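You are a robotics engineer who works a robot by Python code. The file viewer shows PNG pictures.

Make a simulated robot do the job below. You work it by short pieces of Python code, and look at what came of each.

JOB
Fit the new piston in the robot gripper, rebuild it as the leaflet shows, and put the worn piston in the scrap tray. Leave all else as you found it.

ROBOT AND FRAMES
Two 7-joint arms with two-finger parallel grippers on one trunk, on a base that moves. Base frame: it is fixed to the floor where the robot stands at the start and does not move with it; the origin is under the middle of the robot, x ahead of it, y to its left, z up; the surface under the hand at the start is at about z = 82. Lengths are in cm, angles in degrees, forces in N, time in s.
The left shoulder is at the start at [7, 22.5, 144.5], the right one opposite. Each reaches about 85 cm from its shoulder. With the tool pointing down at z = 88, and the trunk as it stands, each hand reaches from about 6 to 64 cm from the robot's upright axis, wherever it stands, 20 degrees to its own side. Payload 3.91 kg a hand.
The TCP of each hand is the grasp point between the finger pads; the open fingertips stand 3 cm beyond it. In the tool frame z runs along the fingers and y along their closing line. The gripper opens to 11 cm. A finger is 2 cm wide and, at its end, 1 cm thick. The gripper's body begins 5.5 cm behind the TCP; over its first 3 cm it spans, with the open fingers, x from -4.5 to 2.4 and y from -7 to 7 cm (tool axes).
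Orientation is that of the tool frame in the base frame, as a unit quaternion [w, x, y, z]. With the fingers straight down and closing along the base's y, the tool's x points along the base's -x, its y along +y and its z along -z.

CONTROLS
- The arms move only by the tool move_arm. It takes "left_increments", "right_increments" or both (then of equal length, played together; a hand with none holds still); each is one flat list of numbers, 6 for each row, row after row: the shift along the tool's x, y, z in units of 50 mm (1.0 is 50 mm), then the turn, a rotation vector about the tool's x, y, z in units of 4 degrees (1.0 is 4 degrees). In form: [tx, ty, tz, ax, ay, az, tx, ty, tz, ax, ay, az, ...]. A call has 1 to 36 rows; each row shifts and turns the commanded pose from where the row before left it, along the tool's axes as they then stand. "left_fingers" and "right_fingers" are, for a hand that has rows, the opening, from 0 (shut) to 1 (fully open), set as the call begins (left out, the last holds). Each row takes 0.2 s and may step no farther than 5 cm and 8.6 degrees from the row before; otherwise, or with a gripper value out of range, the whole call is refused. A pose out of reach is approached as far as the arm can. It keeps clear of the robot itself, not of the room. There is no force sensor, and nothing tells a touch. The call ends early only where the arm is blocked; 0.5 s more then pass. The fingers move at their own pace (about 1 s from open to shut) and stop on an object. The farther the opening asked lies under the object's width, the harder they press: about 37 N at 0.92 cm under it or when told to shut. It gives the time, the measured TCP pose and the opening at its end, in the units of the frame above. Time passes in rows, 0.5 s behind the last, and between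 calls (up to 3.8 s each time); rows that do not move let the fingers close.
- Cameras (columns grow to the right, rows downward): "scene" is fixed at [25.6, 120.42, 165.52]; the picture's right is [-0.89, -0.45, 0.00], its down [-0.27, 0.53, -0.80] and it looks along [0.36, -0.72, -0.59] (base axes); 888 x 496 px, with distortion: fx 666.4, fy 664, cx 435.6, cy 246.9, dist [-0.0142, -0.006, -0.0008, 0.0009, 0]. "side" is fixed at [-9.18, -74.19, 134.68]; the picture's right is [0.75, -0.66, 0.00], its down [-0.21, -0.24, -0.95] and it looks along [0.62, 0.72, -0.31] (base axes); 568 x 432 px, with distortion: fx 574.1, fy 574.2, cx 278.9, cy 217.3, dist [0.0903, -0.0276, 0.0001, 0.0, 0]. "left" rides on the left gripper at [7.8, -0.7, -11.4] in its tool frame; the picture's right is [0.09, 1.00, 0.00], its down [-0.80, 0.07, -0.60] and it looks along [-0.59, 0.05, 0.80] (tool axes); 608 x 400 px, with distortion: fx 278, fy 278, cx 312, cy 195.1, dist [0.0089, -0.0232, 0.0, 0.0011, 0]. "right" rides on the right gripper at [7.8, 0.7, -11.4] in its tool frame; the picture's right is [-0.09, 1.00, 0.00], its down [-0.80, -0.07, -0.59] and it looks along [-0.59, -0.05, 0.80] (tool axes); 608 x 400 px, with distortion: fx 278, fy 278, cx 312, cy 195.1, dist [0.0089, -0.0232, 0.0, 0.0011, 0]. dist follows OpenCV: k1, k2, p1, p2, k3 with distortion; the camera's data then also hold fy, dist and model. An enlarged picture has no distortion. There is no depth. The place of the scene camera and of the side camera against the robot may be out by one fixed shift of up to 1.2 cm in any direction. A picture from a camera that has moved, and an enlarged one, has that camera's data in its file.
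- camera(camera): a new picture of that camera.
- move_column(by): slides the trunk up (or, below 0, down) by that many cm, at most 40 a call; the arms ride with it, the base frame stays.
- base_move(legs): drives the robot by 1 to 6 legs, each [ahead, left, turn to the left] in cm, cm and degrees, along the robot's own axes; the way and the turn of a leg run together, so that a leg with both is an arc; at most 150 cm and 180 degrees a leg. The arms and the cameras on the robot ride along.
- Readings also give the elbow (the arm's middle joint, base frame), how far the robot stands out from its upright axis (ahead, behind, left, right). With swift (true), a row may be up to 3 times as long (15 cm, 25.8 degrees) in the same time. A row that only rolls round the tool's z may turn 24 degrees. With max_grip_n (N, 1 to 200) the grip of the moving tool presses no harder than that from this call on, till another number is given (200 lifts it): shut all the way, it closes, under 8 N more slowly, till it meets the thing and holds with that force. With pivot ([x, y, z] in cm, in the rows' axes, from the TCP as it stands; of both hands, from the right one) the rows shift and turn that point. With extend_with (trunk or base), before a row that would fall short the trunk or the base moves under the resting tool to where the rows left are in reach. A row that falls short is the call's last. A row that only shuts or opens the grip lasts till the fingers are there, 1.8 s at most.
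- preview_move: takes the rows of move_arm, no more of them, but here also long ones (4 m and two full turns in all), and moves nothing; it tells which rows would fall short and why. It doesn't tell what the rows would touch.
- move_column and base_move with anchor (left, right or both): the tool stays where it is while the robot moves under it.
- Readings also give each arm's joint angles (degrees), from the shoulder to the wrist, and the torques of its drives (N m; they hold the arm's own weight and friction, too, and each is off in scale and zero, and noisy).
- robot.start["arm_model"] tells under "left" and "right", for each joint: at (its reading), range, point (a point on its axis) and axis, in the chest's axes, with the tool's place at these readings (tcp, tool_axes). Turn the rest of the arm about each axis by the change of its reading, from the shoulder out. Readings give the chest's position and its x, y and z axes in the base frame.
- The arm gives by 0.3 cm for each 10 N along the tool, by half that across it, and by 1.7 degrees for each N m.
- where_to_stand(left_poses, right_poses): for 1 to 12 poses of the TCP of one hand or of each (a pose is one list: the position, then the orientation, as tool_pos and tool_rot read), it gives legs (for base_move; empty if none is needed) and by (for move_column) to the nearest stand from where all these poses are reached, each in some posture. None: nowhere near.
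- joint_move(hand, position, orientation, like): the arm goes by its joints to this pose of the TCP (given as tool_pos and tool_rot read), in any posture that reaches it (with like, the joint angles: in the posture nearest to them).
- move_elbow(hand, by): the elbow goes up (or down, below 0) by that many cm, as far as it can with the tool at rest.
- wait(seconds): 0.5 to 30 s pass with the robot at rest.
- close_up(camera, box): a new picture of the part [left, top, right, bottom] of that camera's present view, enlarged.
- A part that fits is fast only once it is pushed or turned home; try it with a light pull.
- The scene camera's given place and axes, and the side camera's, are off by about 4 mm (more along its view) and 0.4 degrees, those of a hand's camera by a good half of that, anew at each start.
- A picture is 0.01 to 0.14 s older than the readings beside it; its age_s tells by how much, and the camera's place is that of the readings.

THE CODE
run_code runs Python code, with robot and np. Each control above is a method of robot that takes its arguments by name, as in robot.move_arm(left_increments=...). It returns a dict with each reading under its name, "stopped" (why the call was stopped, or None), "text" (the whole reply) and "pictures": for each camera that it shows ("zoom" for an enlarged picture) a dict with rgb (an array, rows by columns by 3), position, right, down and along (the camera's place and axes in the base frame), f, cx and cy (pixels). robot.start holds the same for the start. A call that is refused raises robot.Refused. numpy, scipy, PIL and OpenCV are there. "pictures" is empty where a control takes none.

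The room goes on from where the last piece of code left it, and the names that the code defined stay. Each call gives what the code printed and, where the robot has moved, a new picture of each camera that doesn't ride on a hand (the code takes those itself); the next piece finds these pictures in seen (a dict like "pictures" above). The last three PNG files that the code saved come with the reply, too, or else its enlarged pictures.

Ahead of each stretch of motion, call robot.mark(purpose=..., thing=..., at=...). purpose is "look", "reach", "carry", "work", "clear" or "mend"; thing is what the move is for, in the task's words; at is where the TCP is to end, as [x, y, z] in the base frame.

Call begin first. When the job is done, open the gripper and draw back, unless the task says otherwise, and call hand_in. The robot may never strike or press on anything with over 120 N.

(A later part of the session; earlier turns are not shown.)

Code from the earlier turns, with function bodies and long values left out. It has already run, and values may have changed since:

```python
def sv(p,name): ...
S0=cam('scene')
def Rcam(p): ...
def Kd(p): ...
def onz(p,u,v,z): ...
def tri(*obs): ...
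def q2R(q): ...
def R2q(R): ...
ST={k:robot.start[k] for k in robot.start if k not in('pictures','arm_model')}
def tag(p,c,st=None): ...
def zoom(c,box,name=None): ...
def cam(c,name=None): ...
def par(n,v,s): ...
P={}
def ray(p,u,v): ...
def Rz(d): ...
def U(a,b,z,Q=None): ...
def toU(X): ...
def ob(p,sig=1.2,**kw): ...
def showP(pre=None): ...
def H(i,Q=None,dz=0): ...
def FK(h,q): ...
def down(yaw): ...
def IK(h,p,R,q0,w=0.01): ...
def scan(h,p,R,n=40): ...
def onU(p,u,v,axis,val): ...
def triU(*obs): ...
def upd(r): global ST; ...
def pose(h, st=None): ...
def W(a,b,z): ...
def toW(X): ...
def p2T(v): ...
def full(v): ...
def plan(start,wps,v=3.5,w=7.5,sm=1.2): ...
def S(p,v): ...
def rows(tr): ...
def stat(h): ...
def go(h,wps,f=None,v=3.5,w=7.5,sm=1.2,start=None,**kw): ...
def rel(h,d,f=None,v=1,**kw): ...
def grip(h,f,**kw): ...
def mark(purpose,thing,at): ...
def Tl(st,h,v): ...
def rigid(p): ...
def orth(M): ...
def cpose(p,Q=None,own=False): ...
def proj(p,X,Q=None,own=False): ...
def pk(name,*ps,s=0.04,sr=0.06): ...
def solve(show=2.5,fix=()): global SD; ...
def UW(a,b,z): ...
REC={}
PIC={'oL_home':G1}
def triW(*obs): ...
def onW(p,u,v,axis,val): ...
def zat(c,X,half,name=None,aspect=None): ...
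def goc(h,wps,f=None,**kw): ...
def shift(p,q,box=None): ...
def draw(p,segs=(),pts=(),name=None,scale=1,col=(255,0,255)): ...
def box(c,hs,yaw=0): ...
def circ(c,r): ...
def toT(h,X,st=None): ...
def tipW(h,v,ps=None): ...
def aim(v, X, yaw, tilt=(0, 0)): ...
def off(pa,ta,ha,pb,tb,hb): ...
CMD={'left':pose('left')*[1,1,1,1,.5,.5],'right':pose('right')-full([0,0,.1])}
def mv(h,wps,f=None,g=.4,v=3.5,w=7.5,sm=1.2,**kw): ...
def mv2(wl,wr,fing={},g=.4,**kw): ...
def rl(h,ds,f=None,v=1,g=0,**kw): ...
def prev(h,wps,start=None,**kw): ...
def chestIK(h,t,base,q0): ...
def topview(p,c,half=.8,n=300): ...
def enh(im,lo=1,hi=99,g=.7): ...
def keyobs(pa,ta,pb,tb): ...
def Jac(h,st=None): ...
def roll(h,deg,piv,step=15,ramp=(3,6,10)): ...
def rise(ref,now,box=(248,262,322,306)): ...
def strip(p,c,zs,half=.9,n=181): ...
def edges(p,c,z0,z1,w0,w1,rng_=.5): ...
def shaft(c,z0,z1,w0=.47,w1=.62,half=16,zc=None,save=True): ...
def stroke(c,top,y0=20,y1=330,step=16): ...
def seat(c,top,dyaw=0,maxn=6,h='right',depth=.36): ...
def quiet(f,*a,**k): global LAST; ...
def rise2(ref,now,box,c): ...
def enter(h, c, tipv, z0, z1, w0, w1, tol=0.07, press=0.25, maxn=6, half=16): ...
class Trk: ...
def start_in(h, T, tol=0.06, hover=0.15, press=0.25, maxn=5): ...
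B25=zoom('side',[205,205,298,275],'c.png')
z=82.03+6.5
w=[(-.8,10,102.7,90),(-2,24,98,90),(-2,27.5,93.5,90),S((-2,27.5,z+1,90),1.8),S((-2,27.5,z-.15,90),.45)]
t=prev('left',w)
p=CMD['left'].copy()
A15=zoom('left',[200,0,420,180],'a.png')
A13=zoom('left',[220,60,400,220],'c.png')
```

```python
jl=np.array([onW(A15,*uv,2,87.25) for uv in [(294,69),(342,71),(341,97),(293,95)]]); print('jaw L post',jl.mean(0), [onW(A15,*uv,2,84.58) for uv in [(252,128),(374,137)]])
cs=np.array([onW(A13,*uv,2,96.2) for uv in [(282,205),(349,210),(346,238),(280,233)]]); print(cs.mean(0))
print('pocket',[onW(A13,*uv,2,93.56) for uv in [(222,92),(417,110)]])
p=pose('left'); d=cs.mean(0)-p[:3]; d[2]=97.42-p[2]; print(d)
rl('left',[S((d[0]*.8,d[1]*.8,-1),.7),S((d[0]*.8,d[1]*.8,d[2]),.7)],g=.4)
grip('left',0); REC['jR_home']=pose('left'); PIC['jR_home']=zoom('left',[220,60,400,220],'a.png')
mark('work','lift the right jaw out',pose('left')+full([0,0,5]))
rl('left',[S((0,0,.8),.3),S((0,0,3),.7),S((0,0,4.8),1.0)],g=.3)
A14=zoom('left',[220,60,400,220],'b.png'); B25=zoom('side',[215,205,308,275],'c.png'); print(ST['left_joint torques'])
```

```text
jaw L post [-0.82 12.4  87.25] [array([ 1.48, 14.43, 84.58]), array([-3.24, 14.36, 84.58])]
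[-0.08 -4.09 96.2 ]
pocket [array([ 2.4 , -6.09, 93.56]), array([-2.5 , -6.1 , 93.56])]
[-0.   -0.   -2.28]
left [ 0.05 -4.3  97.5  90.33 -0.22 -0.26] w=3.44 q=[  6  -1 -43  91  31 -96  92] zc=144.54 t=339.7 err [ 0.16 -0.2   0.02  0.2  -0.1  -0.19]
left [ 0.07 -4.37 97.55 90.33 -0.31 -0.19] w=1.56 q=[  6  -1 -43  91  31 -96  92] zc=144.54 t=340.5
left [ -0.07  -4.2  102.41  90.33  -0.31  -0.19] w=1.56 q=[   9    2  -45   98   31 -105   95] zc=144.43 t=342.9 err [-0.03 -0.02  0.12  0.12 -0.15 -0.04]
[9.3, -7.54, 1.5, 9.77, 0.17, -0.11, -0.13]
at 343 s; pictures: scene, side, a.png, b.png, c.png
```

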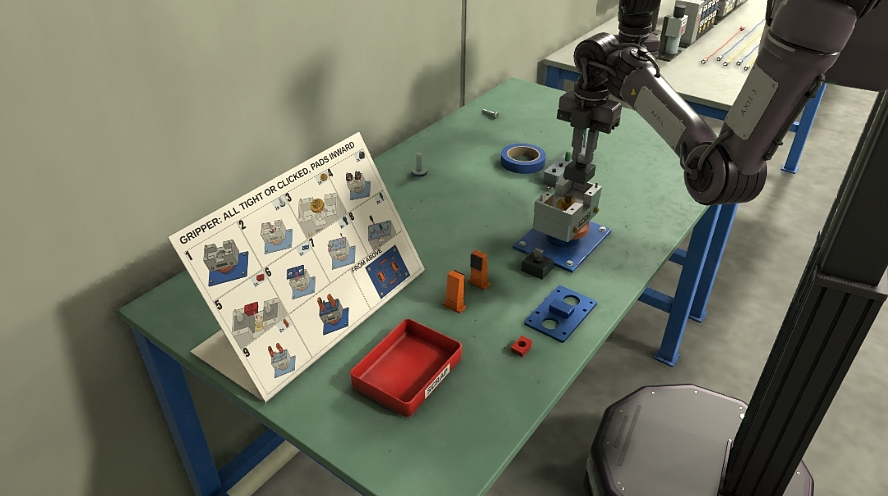

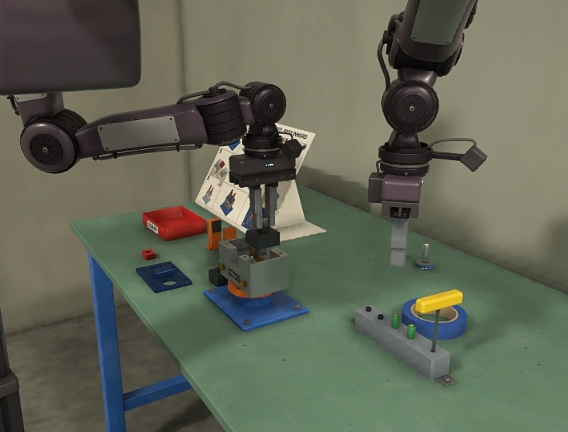

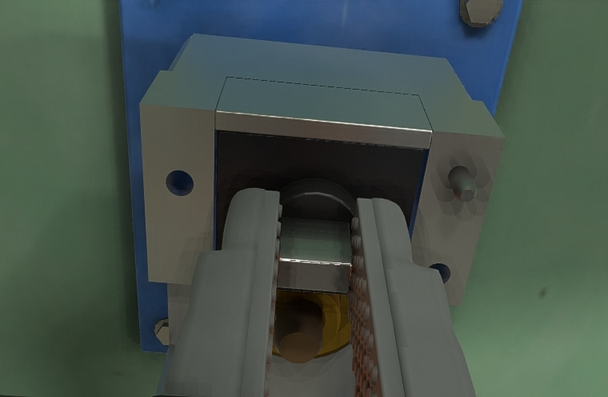

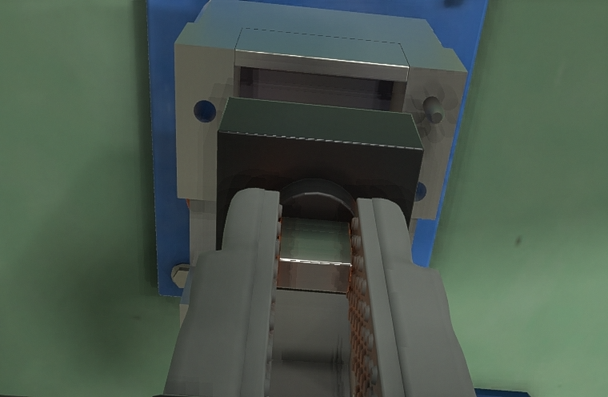

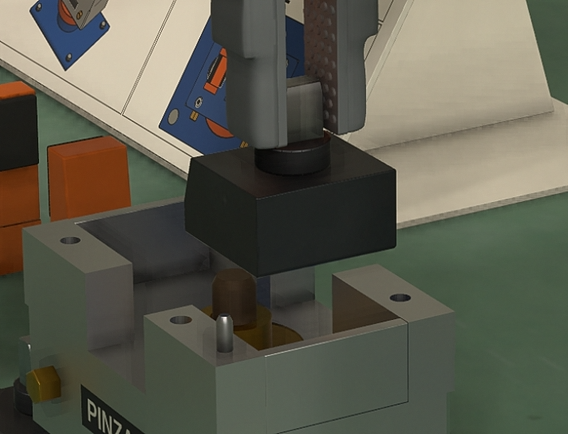

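```python
z=82.03+6.55
w=[(-.5,9,102.4,90),S((-1.5,17,98.5,90),2.2),S((-1.5,22,93.5,90),2),S((-1.5,22,z+1,90),1.6),S((-1.5,22,z-.15,90),.45)]
mark('carry','right jaw to the bench',(-1.5,22,z)); mv('left',w,g=.2,v=2.2,sm=2)
REC['jR_park']=pose('left'); PIC['jR_park']=zoom('left',[220,60,400,220],'a.png'); zat('scene',(-1.5,22,84),25,'b.png');
```

```text
left [-1.4  22.07 88.51 89.69 -0.09  0.07] w=1.56 q=[ -2  -3   4  84  20 -82  56] zc=144.5 t=347.4 err [ 0.1   0.07  0.08 -0.31 -0.09  0.07]
at 347 s; pictures: scene, side, a.png, b.png
```

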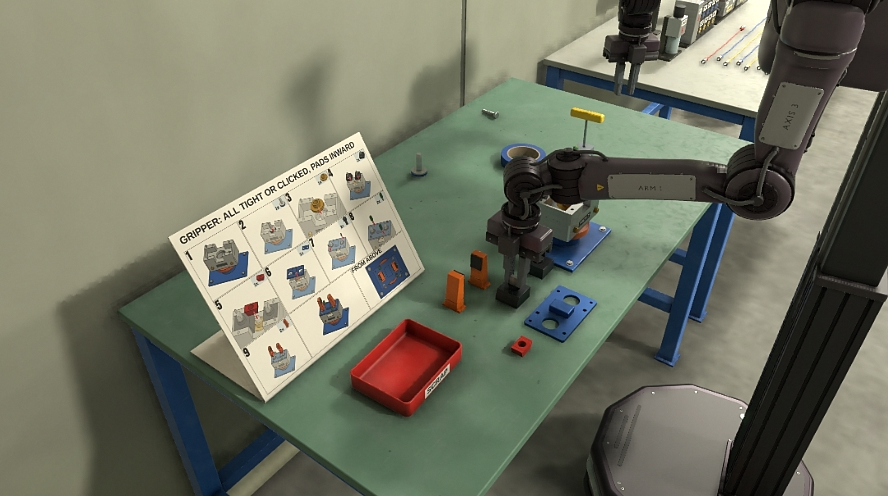

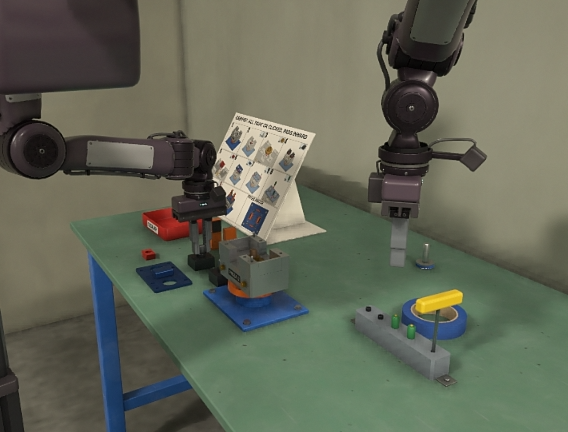

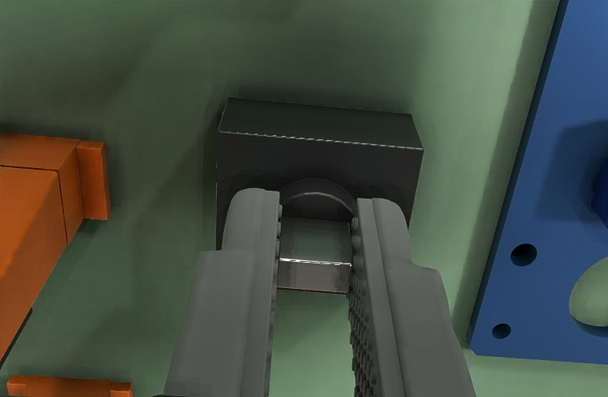

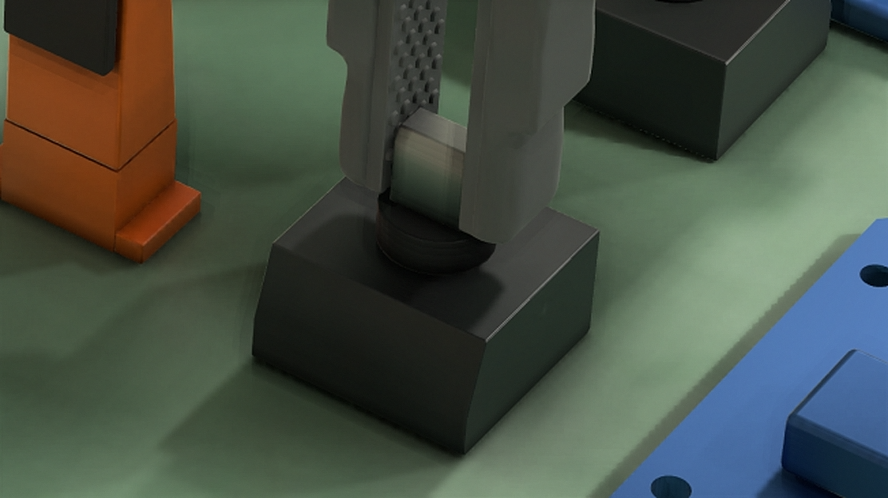

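```python
p=CMD['left'].copy()
mark('clear','right jaw',p+full([0,0,4])); grip('left',3.6); REC['jR_rel']=pose('left'); PIC['jR_rel']=zoom('left',[220,60,400,220])
mark('reach','brass bush',(0,0,94.1))
mv('left',[S(p+full([0,0,3.5]),2),(-1.2,16,97.5,90),(-.3,7,99.8,90),(-.03,0,99.5,90),S((-.03,0,97.3,90),.9)])
A16=zoom('left',[240,70,380,200],'a.png'); B26=zoom('side',[220,220,290,280],'b.png'); C26=zoom('scene',[530,170,610,225],'c.png')
```

```text
left [-1.39 21.91 88.65 89.69  0.07  0.09] w=3.59 q=[ -2  -3   3  84  20 -82  56] zc=144.49 t=348.4
left [-0.13  0.1  97.44 89.69 -0.01  0.16] w=3.59 q=[  4   2 -38  94  32 -97  86] zc=144.51 t=351.5 err [-0.1   0.1   0.14 -0.31 -0.01  0.16]
at 351 s; pictures: scene, side, a.png, b.png, c.png
```

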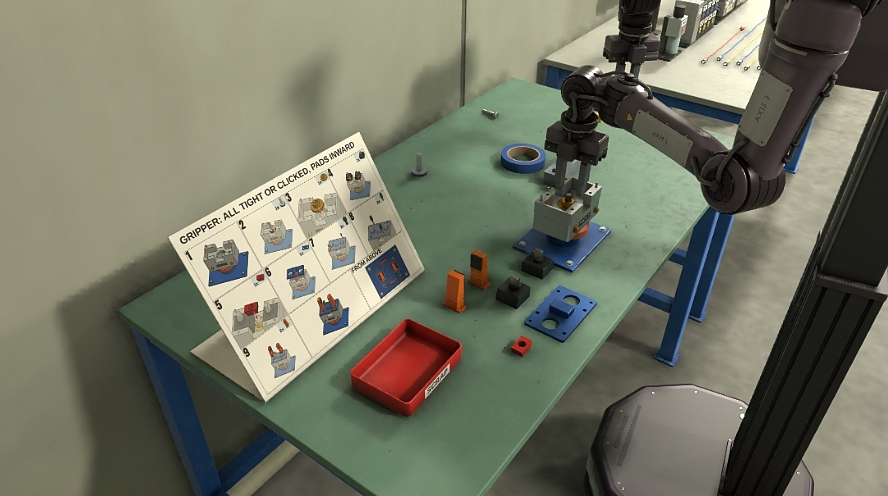

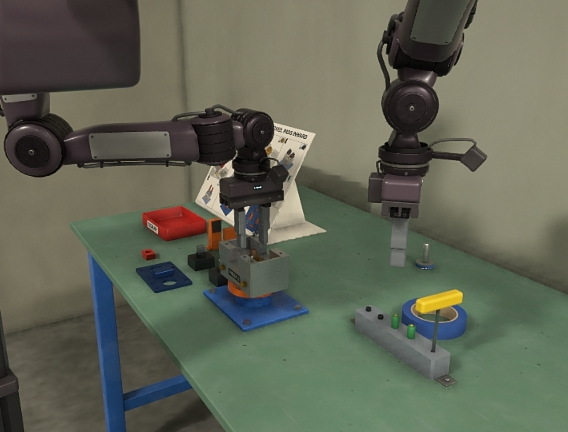

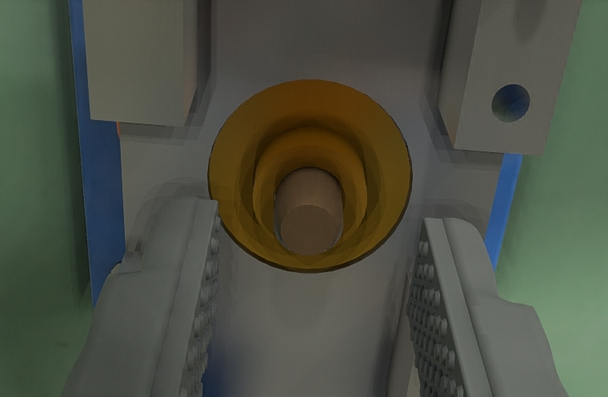

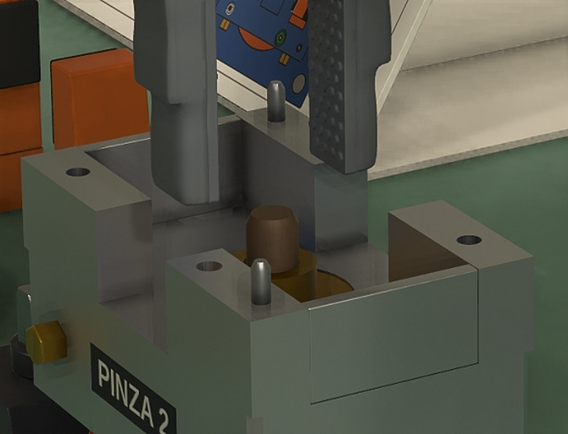

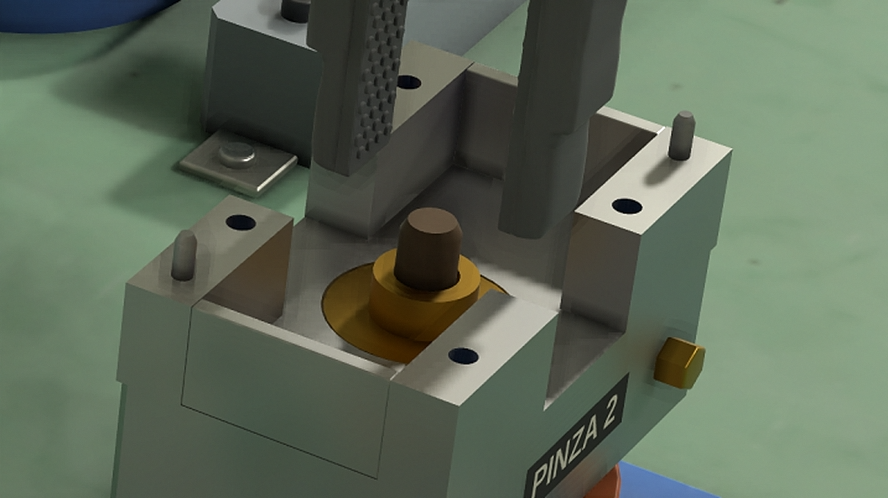

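```python
def fitc(p,uvs,z):
    X=np.array([onW(p,*uv,2,z) for uv in uvs])[:,:2]; A=np.c_[2*X,np.ones(len(X))]; s=np.linalg.lstsq(A,(X**2).sum(1),rcond=None)[0]
    r=np.sqrt(s[2]+s[0]**2+s[1]**2); return np.r_[s[:2],z],r,np.abs(np.linalg.norm(X-s[:2],axis=1)-r).max()
c,r,e=fitc(A16,[(208,178),(412,177),(309,79),(309,272)],91.0); print(c,r,e)
print('rod',triW((A16,310,230),(B26,271,213),(C26,432,221)),'neck top',onW(C26,426,275,0,-.03))
p=pose('left'); d=c-p[:3]; d[2]=94.1-p[2]; print(d)
rl('left',[S((d[0]*.8,d[1]*.8,-1.2),.8),S((d[0]*.8,d[1]*.8,d[2]),.7)],g=.4)
A17=zoom('left',[240,70,380,200],'a.png')
grip('left',0); REC['bu_home']=pose('left'); PIC['bu_home']=zoom('left',[240,70,380,200],'b.png')
mark('work','pull the bush off the worn piston',pose('left')+full([0,0,5]))
rl('left',[S((0,0,1.3),.3)])
zoom('scene',[530,170,610,225],'c.png'); print(ST['left_joint torques'])
```

```text
[-0.05  0.16 91.  ] 2.2372246772041335 0.0002262121188687516
rod (array([-0.02,  0.04, 93.38]), array([0.09, 0.09, 0.04])) neck top [-0.03 -0.09 91.91]
[ 0.07  0.06 -3.34]
left [ 0.02  0.1  94.08 89.69 -0.01  0.16] w=3.59 q=[  2  -1 -35  88  31 -91  84] zc=144.51 t=352.8 err [ 0.03  0.01  0.06 -0.19 -0.01  0.1 ]
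left [ 0.16  0.04 94.   89.69 -0.01  0.16] w=2.33 q=[  2  -1 -36  88  31 -91  84] zc=144.51 t=353.6
left [-0.04  0.01 95.13 89.76  0.06  0.25] w=2.32 q=[  3   0 -37  90  32 -93  85] zc=144.51 t=355.3 err [-0.05 -0.08 -0.21 -0.04  0.07  0.15]
[8.66, -6.79, 0.6, 8.35, 0.13, -0.11, -0.16]
at 355 s; pictures: scene, side, a.png, b.png, c.png
```

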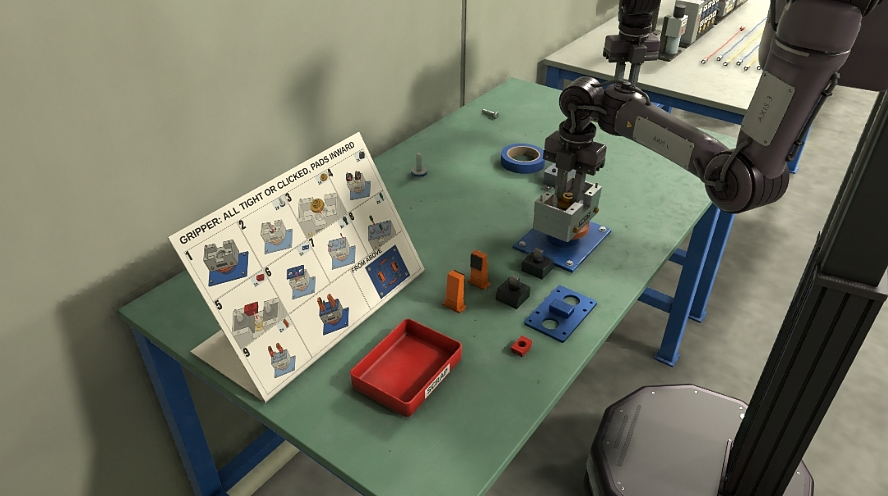

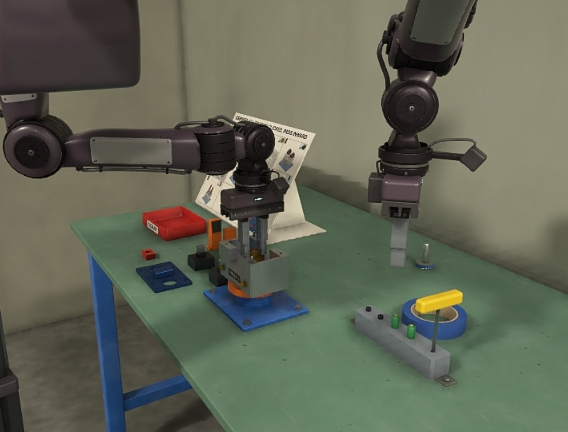

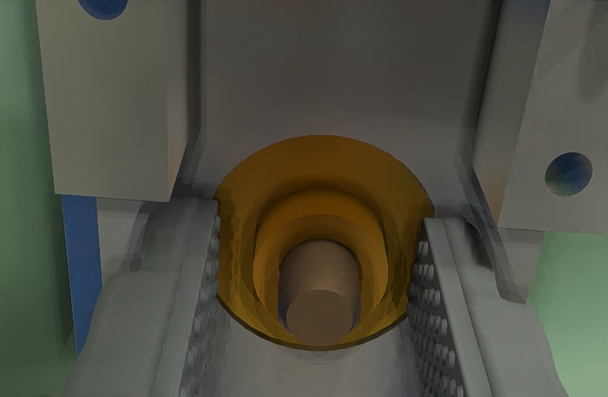

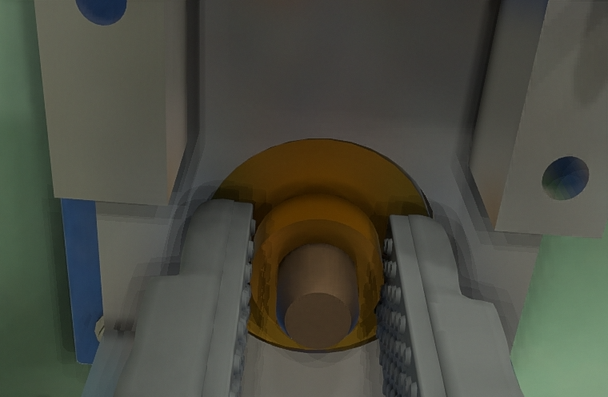

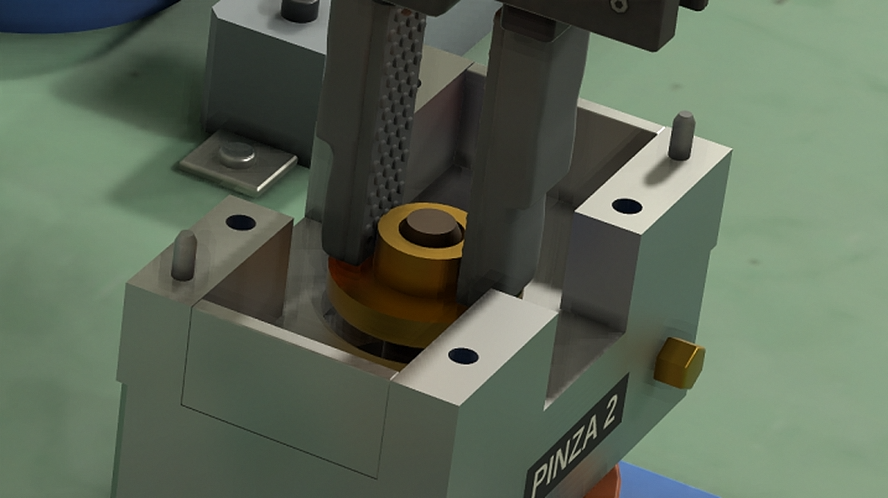

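```python
rl('left',[S((0,0,2),.6),S((0,0,4.6),1.0)],g=.3)
A18=zoom('left',[240,40,380,200],'a.png'); B27=zoom('side',[215,205,295,275],'b.png'); C27=zoom('scene',[525,155,615,220],'c.png')
```

```text
left [-0.08  0.05 99.91 89.76 -0.03  0.32] w=2.32 q=[   6    4  -40   98   33 -102   87] zc=144.51 t=357.2 err [-0.08 -0.05 -0.03 -0.04 -0.02  0.22]
at 357 s; pictures: scene, side, a.png, b.png, c.png
```

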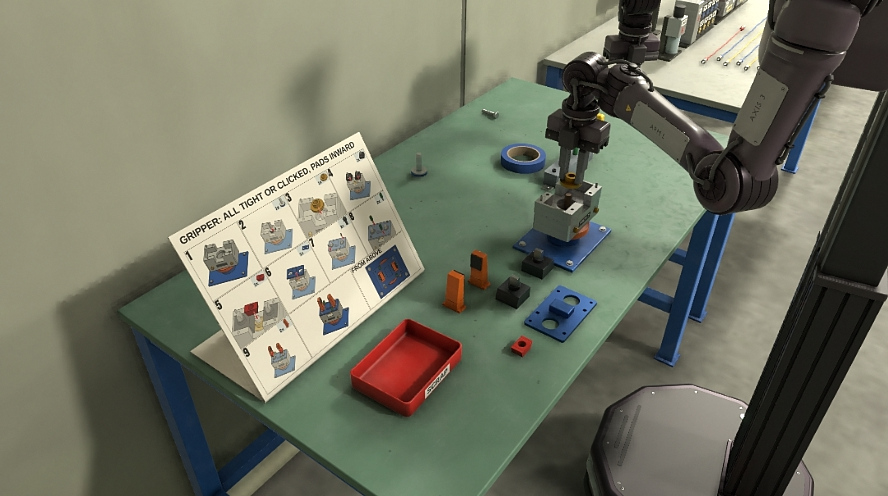

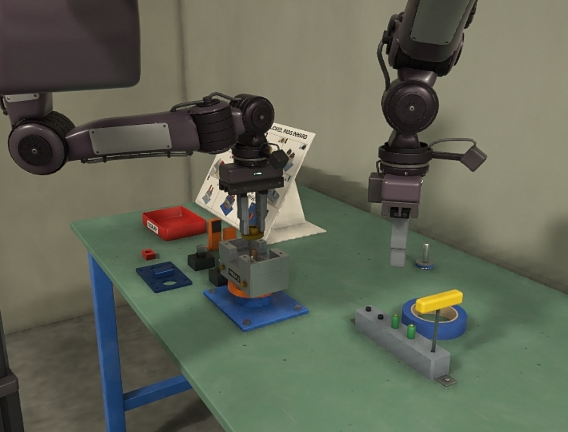

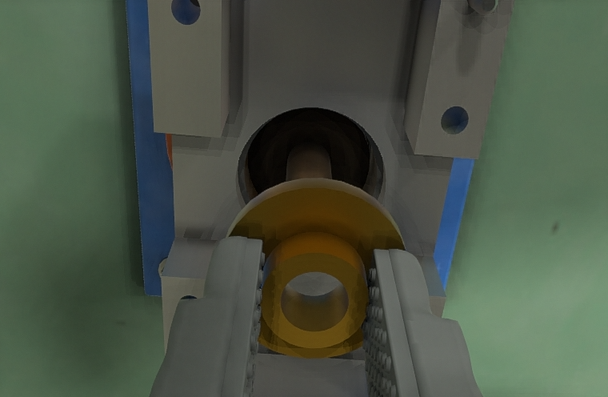

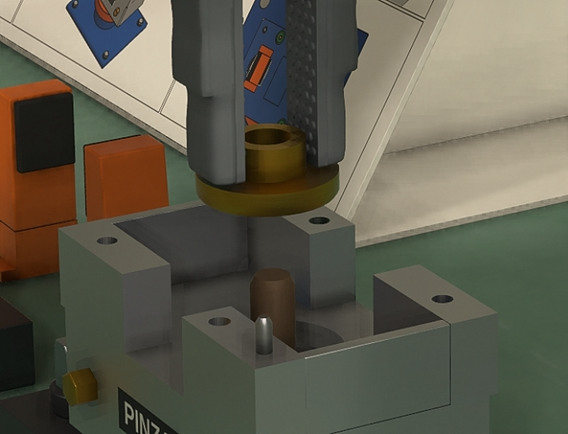

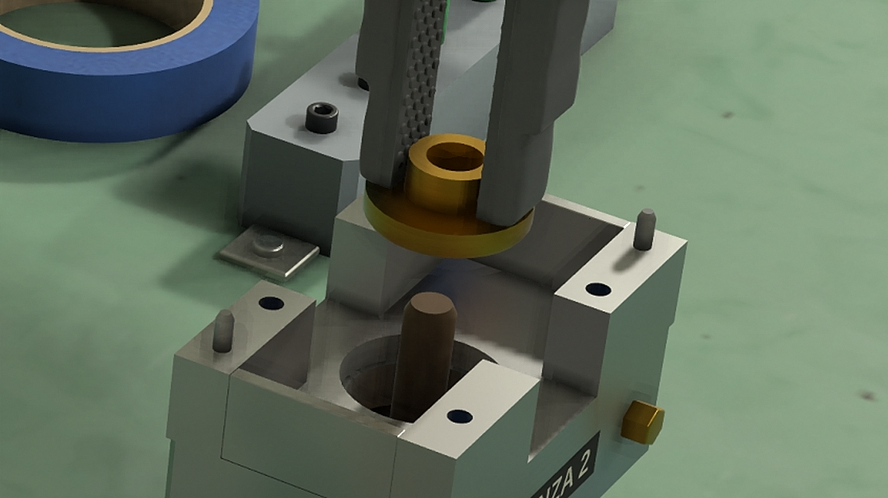

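```python
z=82.03+3.68
w=[(-.5,9,100,90),(-1.5,26,95,90),S((-1.5,32,90.5,90),2.2),S((-1.5,32,z+1,90),1.6),S((-1.5,32,z-.15,90),.45)]
mark('carry','brass bush to the bench',(-1.5,32,z)); mv('left',w,g=.2,v=2.6,sm=1.8)
REC['bu_park']=pose('left'); PIC['bu_park']=zoom('left',[240,70,380,200],'a.png'); zat('scene',(-1.5,32,83.5),22,'b.png');
```

```text
left [-1.58 31.92 85.91 90.17  0.18 -0.15] w=2.32 q=[  7  -1  20  71  14 -77  47] zc=144.39 t=361.7 err [-0.08 -0.08  0.35  0.17  0.18 -0.15]
at 362 s; pictures: scene, side, a.png, b.png
```

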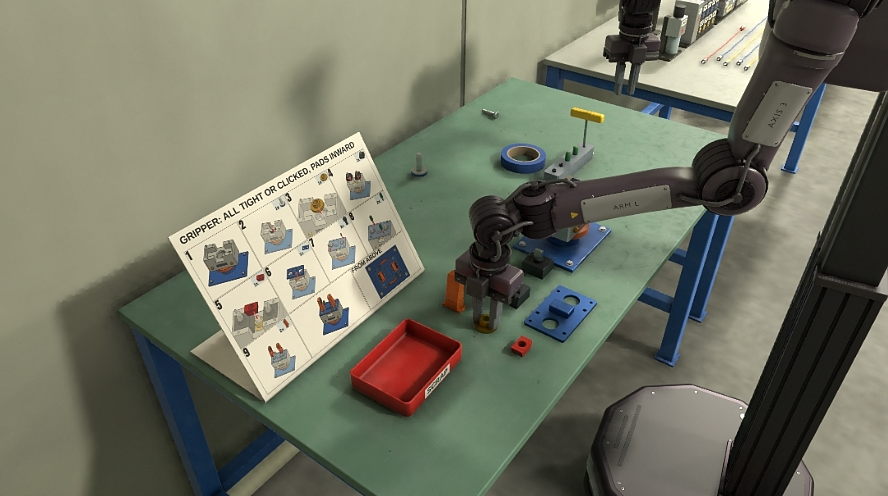

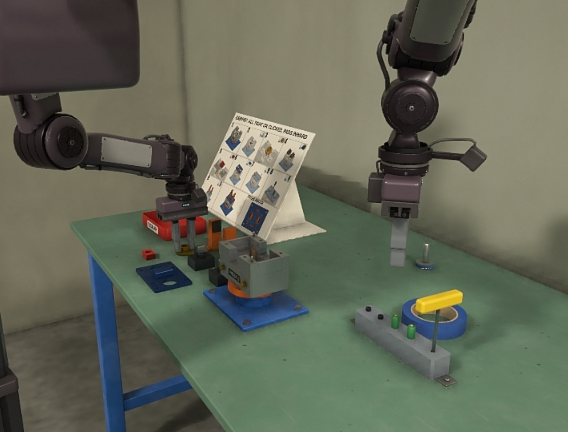

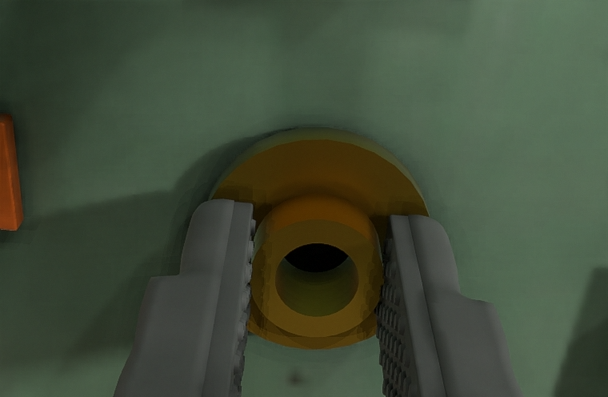

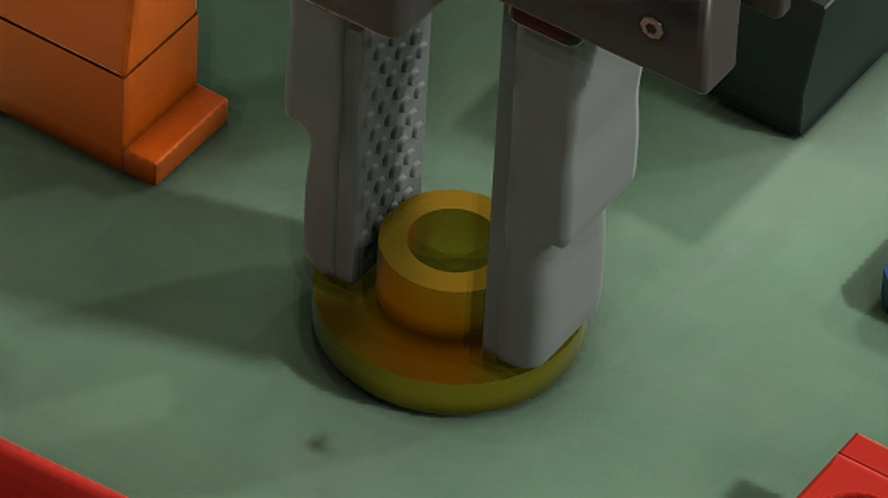

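```python
p=CMD['left'].copy()
mark('clear','brass bush',p+full([0,0,4])); grip('left',3.4); REC['bu_rel']=pose('left'); PIC['bu_rel']=zoom('left',[240,70,380,200])
mark('reach','worn piston',(0,0,94.1))
mv('left',[S(p+full([0,0,3]),2),(-1.2,27,94.5,90),(-.3,8,99.8,90),(-.03,0,99.5,90),S((-.03,0,97.3,90),.9)])
A19=zoom('left',[240,70,380,200],'a.png')
```

```text
left [-1.71 32.05 85.7  90.17  0.16  0.01] w=3.42 q=[  7  -1  20  71  14 -76  47] zc=144.44 t=362.5
left [ 0.14 -0.07 97.15 90.17  0.01 -0.16] w=3.42 q=[  4   1 -38  93  33 -96  85] zc=144.54 t=366.1 err [ 0.17 -0.07 -0.15  0.17  0.01 -0.16]
at 366 s; pictures: scene, side, a.png
```

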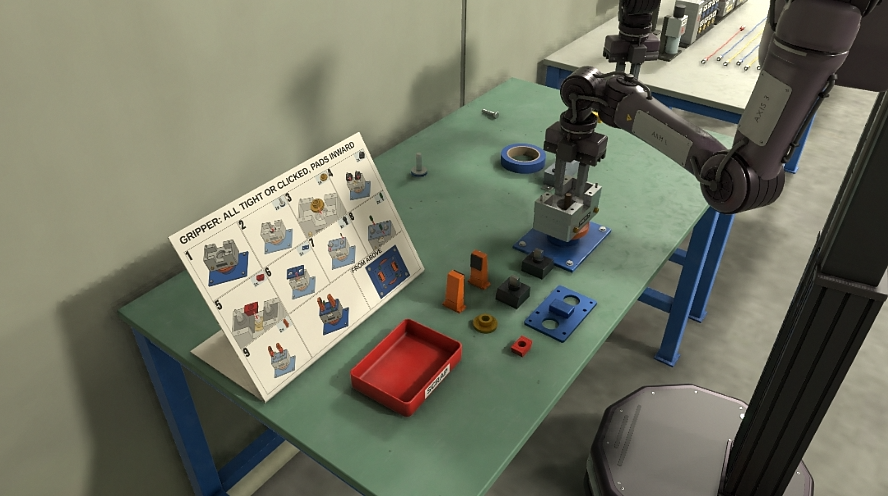

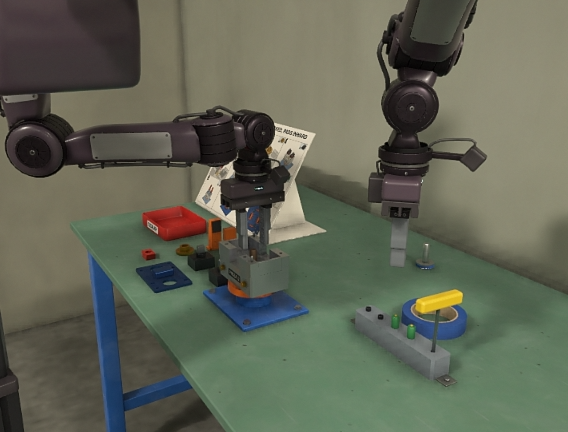

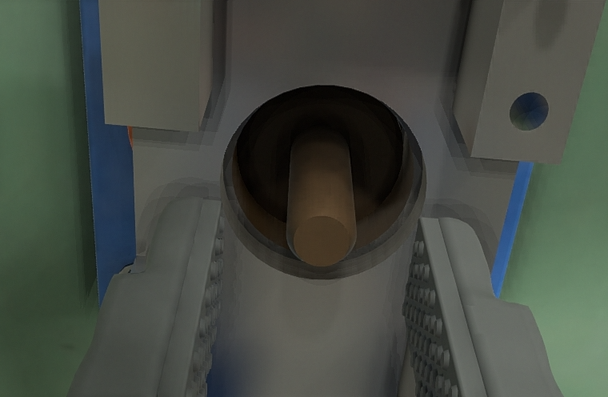

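```python
X=onW(A19,322,241,2,93.37); print(X, fitc(A19,[(223,182),(427,184),(324,85),(323,279)],91.0))
p=pose('left'); d=X-p[:3]; d[2]=94.2-p[2]; print(d)
rl('left',[S((d[0]*.8,d[1]*.8,-1.2),.8),S((d[0]*.8,d[1]*.8,d[2]),.7)],g=.4)
grip('left',0); REC['pi_home']=pose('left'); PIC['pi_home']=zoom('left',[240,70,380,200],'a.png')
mark('work','draw the worn piston out of the bore',pose('left')+full([0,0,7.5]))
rl('left',[S((0,0,1.0),.3),S((0,0,3.6),.6),S((0,0,7.8),1.1)],g=.3)
A20=zoom('left',[240,40,380,200],'a.png'); B28=zoom('side',[215,205,295,275],'b.png'); C28=zoom('scene',[525,155,615,220],'c.png')
```

```text
[ 0.02  0.05 93.37] (array([-0.06,  0.  , 91.  ]), np.float64(2.2223464806979245), np.float64(0.011941519815235058))
[-0.12  0.12 -2.95]
left [-0.12  0.13 94.12 90.17 -0.07 -0.09] w=3.42 q=[  2  -1 -36  89  32 -91  84] zc=144.54 t=367.6 err [-0.07  0.06 -0.17  0.1  -0.08 -0.02]
left [-0.12  0.13 94.07 90.17 -0.07 -0.09] w=1.26 q=[  2  -1 -36  89  32 -91  84] zc=144.53 t=368.4
left [ -0.12   0.17 102.03  90.17  -0.07  -0.09] w=1.26 q=[   7    5  -41  101   34 -105   88] zc=144.54 t=371.5 err [-0.04  0.08  0.01  0.06 -0.05 -0.01]
at 371 s; pictures: scene, side, a.png, b.png, c.png
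```

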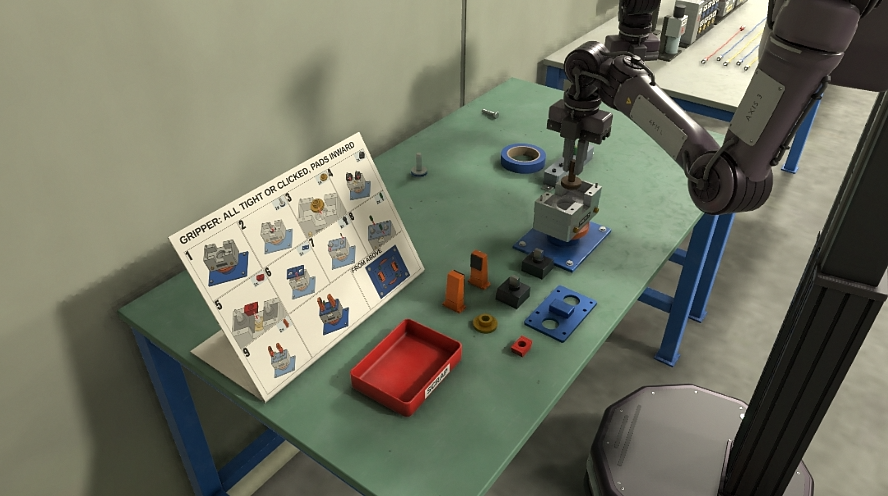

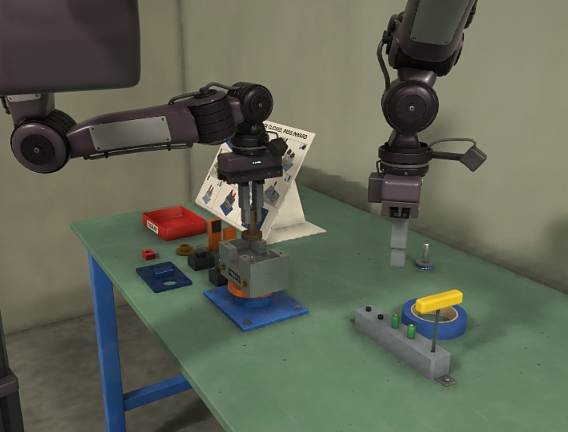

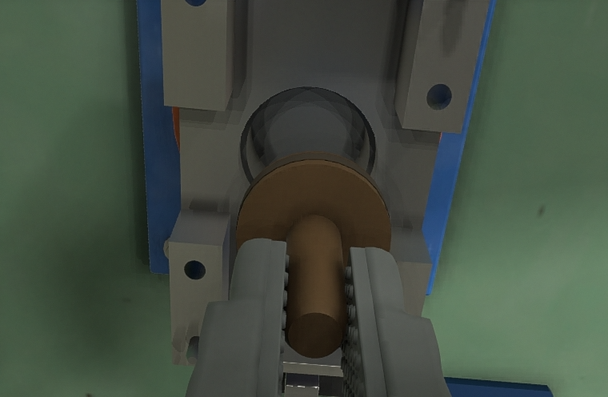

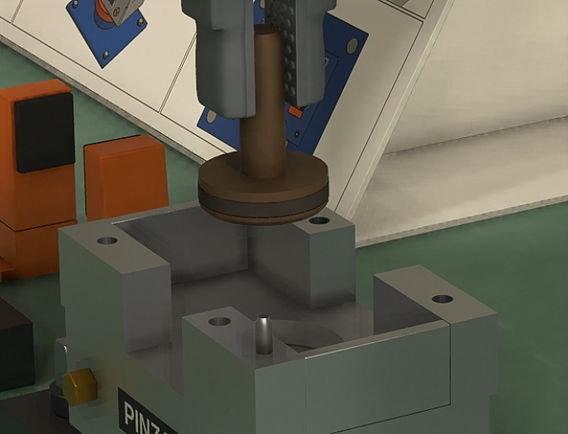

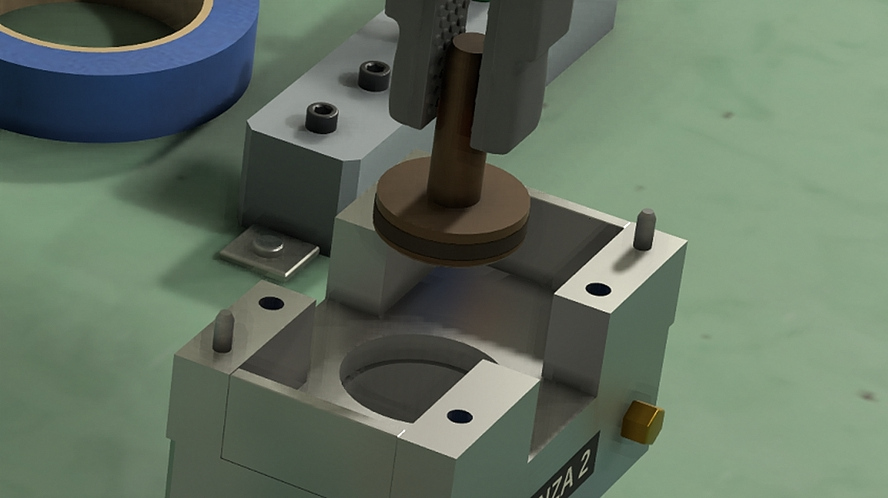

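```python
print('top',triW((B28,265,29),(C28,470,42)),'disc top',triW((B28,263,177),(C28,452,194)))
z=82.3+6.2
w=[(-.5,9,102,90),(0,38,97.5,90),S((1.5,48.5,94,90),2.2),S((1.5,48.5,z+1,90),1.6),S((1.5,48.5,z-.1,90),.45)]
t=prev('left',w,v=2.8);print(t)
if t.startswith('every'):
    mark('carry','worn piston to the scrap tray',(1.5,48.5,z)); mv('left',w,g=.2,v=2.8,sm=1.8)
    zoom('left',[240,40,380,200],'a.png'); zat('scene',(1.5,48.5,84),40,'b.png');
X=onz(seen['scene'] if 0 else S0,790,470,33); print('column foot at start',X)
```

```text
top (array([ -0.07,   0.04, 101.28]), array([0.02, 0.02])) disc top (array([-0.19, -0.03, 96.67]), array([0.09, 0.09]))
every row is in reach
left [ 1.58 48.61 88.62 90.17  0.09 -0.07] w=1.26 q=[ 32  16  31  37  12 -71  34] zc=144.5 t=376.8 err [ 0.08  0.11  0.22  0.17  0.09 -0.07]
column foot at start [-5.05  2.38 33.  ]
at 377 s; pictures: scene, side, a.png, b.png
```

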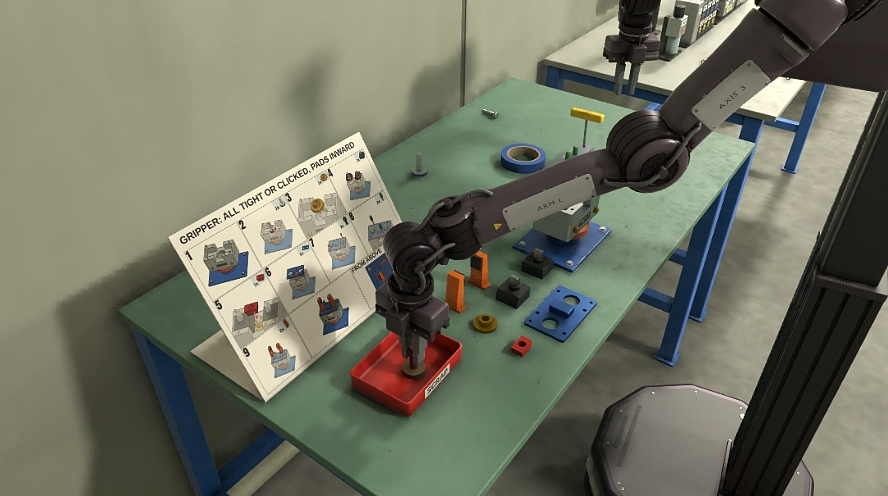

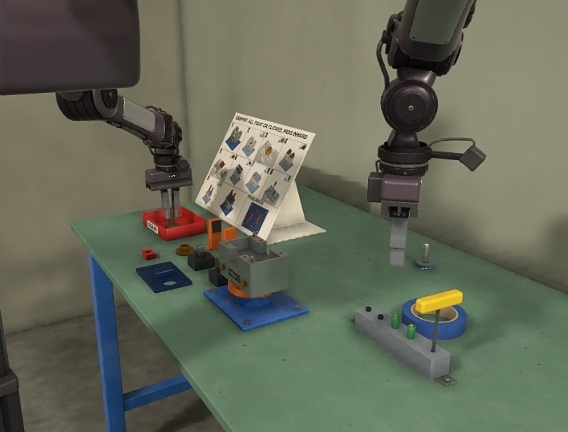

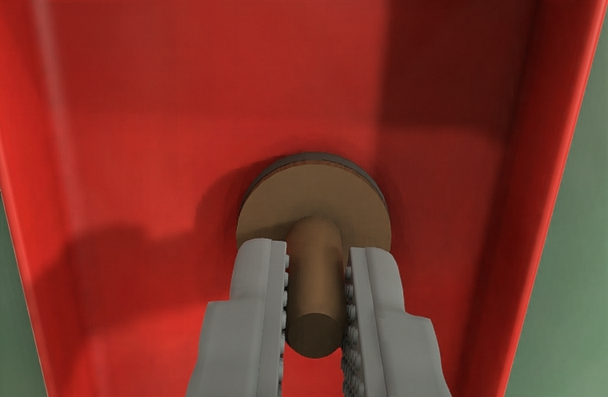

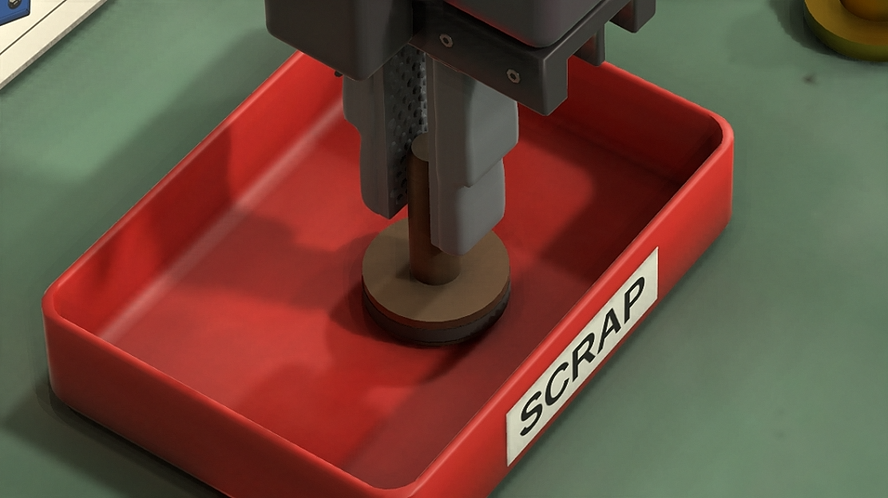

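```python
Sn=cam('scene'); Dn=cam('side')
for uv in [(757,472),(818,268),(737,452)]:
    o,w=ray(Sn,*uv); print(uv,[ (o+w*(y-o[1])/w[1]).round(1) for y in (-4,2.5,9)])
for uv in [(22,425),(9,285),(17,385)]:
    o,w=ray(Dn,*uv); print(uv,[ (o+w*(y-o[1])/w[1]).round(1) for y in (-4,2.5,9)])
print(ST['robot x, y, heading'],ST['stands out'])
npw=toW([P['npx'],P['npy'],P['npz']]); print(npw)
ps=[list(W(*t[:3]))+R2q(p2T(full(t))[1]) for t in [(41.8,-3.7,88.2,90),(41.8,-3.7,92,90)]]
print(robot.where_to_stand(left_poses=ps)['text'])
for base in [(13.5+17.7,2.5-9,0,144.5-13),(13.5+16,2.5-9,0,144.5-18)]:
    for t in [(41.8,-3.7,88.2,90),(41.8,-3.7,92,90)]: print(base,t,*chestIK('left',t,base,[35,0,-5,50,5,-85,75]))
print(prev('left',[CMD['left']+full([0,0,6]),(4,28,101,90),(14,10,103,90),(22.8,2,104.5,90)]))
zoom('scene',[680,200,888,496],'a.png');
```

```text
(757, 472) [array([-0.5, -4. , 21.1]), array([ 0.9,  2.5, 28.6]), array([ 2.3,  9. , 36.1])]
(818, 268) [array([ 5.3, -4. , 84.3]), array([ 6.4,  2.5, 88.5]), array([ 7.4,  9. , 92.7])]
(737, 452) [array([ 5.5, -4. , 25.6]), array([ 6.5,  2.5, 32.9]), array([ 7.6,  9. , 40.2])]
(22, 425) [array([ 7.4, -4. , 84.5]), array([ 8.9,  2.5, 79.8]), array([10.5,  9. , 75.2])]
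(9, 285) [array([  8.4,  -4. , 104. ]), array([ 10. ,   2.5, 101.2]), array([11.7,  9. , 98.4])]
(17, 385) [array([ 7.5, -4. , 90.4]), array([ 9.1,  2.5, 86.3]), array([10.6,  9. , 82.2])]
[13.49, 2.49, 0.1] [56.9, 26.5, 56.4, 56.7]
[41.79 -3.8  87.49]
legs: [[15.0, -15.0, 0.0], [0.0, 0.0, -30.0]]
by: -20.0
(31.2, -6.5, 0, 131.5) (41.8, -3.7, 88.2, 90) [ 49. -16. -13.  31.   3. -82.  98.] 0.0
(31.2, -6.5, 0, 131.5) (41.8, -3.7, 92, 90) [ 47. -16. -14.  40.   3. -89.  98.] 0.0
(29.5, -6.5, 0, 126.5) (41.8, -3.7, 88.2, 90) [ 53. -16. -12.  32.   3. -87.  97.] 0.0
(29.5, -6.5, 0, 126.5) (41.8, -3.7, 92, 90) [ 52. -16. -12.  40.   3. -94.  97.] 0.0
every row is in reach
at 377 s; pictures: scene, side, a.png
```

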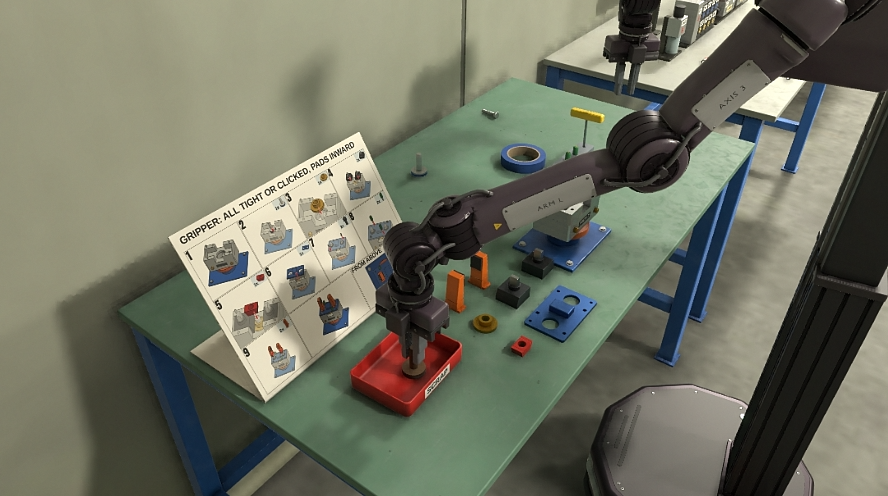

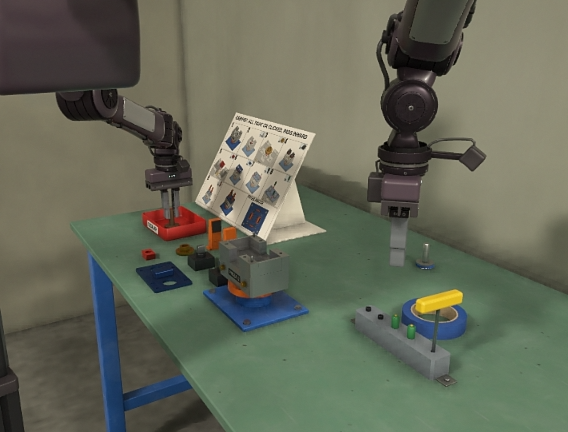

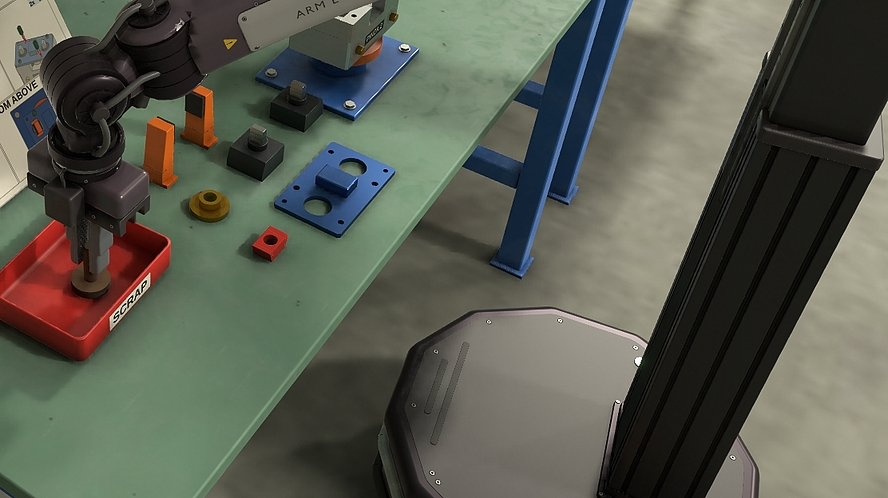

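```python
p=CMD['left'].copy()
mark('clear','worn piston',p+full([0,0,5])); grip('left',3.4)
w=[S(p+full([0,0,4]),2),(2,42,98,90),(6,24,102,94),(20.7,11.5,103.3,100)]
t=prev('left',w);print(t)
if t.startswith('every'):
    mark('reach','new piston',(41.8,-3.8,88.2)); mv('left',w)
    r=upd(robot.base_move(legs=[[17.6,-6.0,-10]])); print(r['robot x, y, heading'])
    for h in CMD: CMD[h]=pose(h); print(stat(h))
    A21=zoom('left',[220,0,400,180],'a.png')
```

```text
left [ 1.52 48.49 88.54 90.17  0.09 -0.07] w=3.35 q=[ 31  16  31  38  12 -71  34] zc=144.41 t=378.2
every row is in reach
left [ 20.89  11.04 103.29  99.83   0.26   0.38] w=3.35 q=[ 42 -10 -12  48  33 -91  73] zc=144.38 t=382.1 err [ 0.19 -0.46 -0.01 -0.17  0.26  0.38]
[29.82, -4.84, -10.1]
left [ 41.54  -4.51 103.31  89.6    0.07   0.09] w=3.35 q=[ 42 -10 -12  48  33 -91  73] zc=144.45 t=384.5
right [ 18.09 -45.97 104.98 124.8    0.15   0.06] w=1.99 q=[  88   66 -113  111  -66  -10    8] zc=144.45 t=384.5
at 385 s; pictures: scene, side, a.png
```

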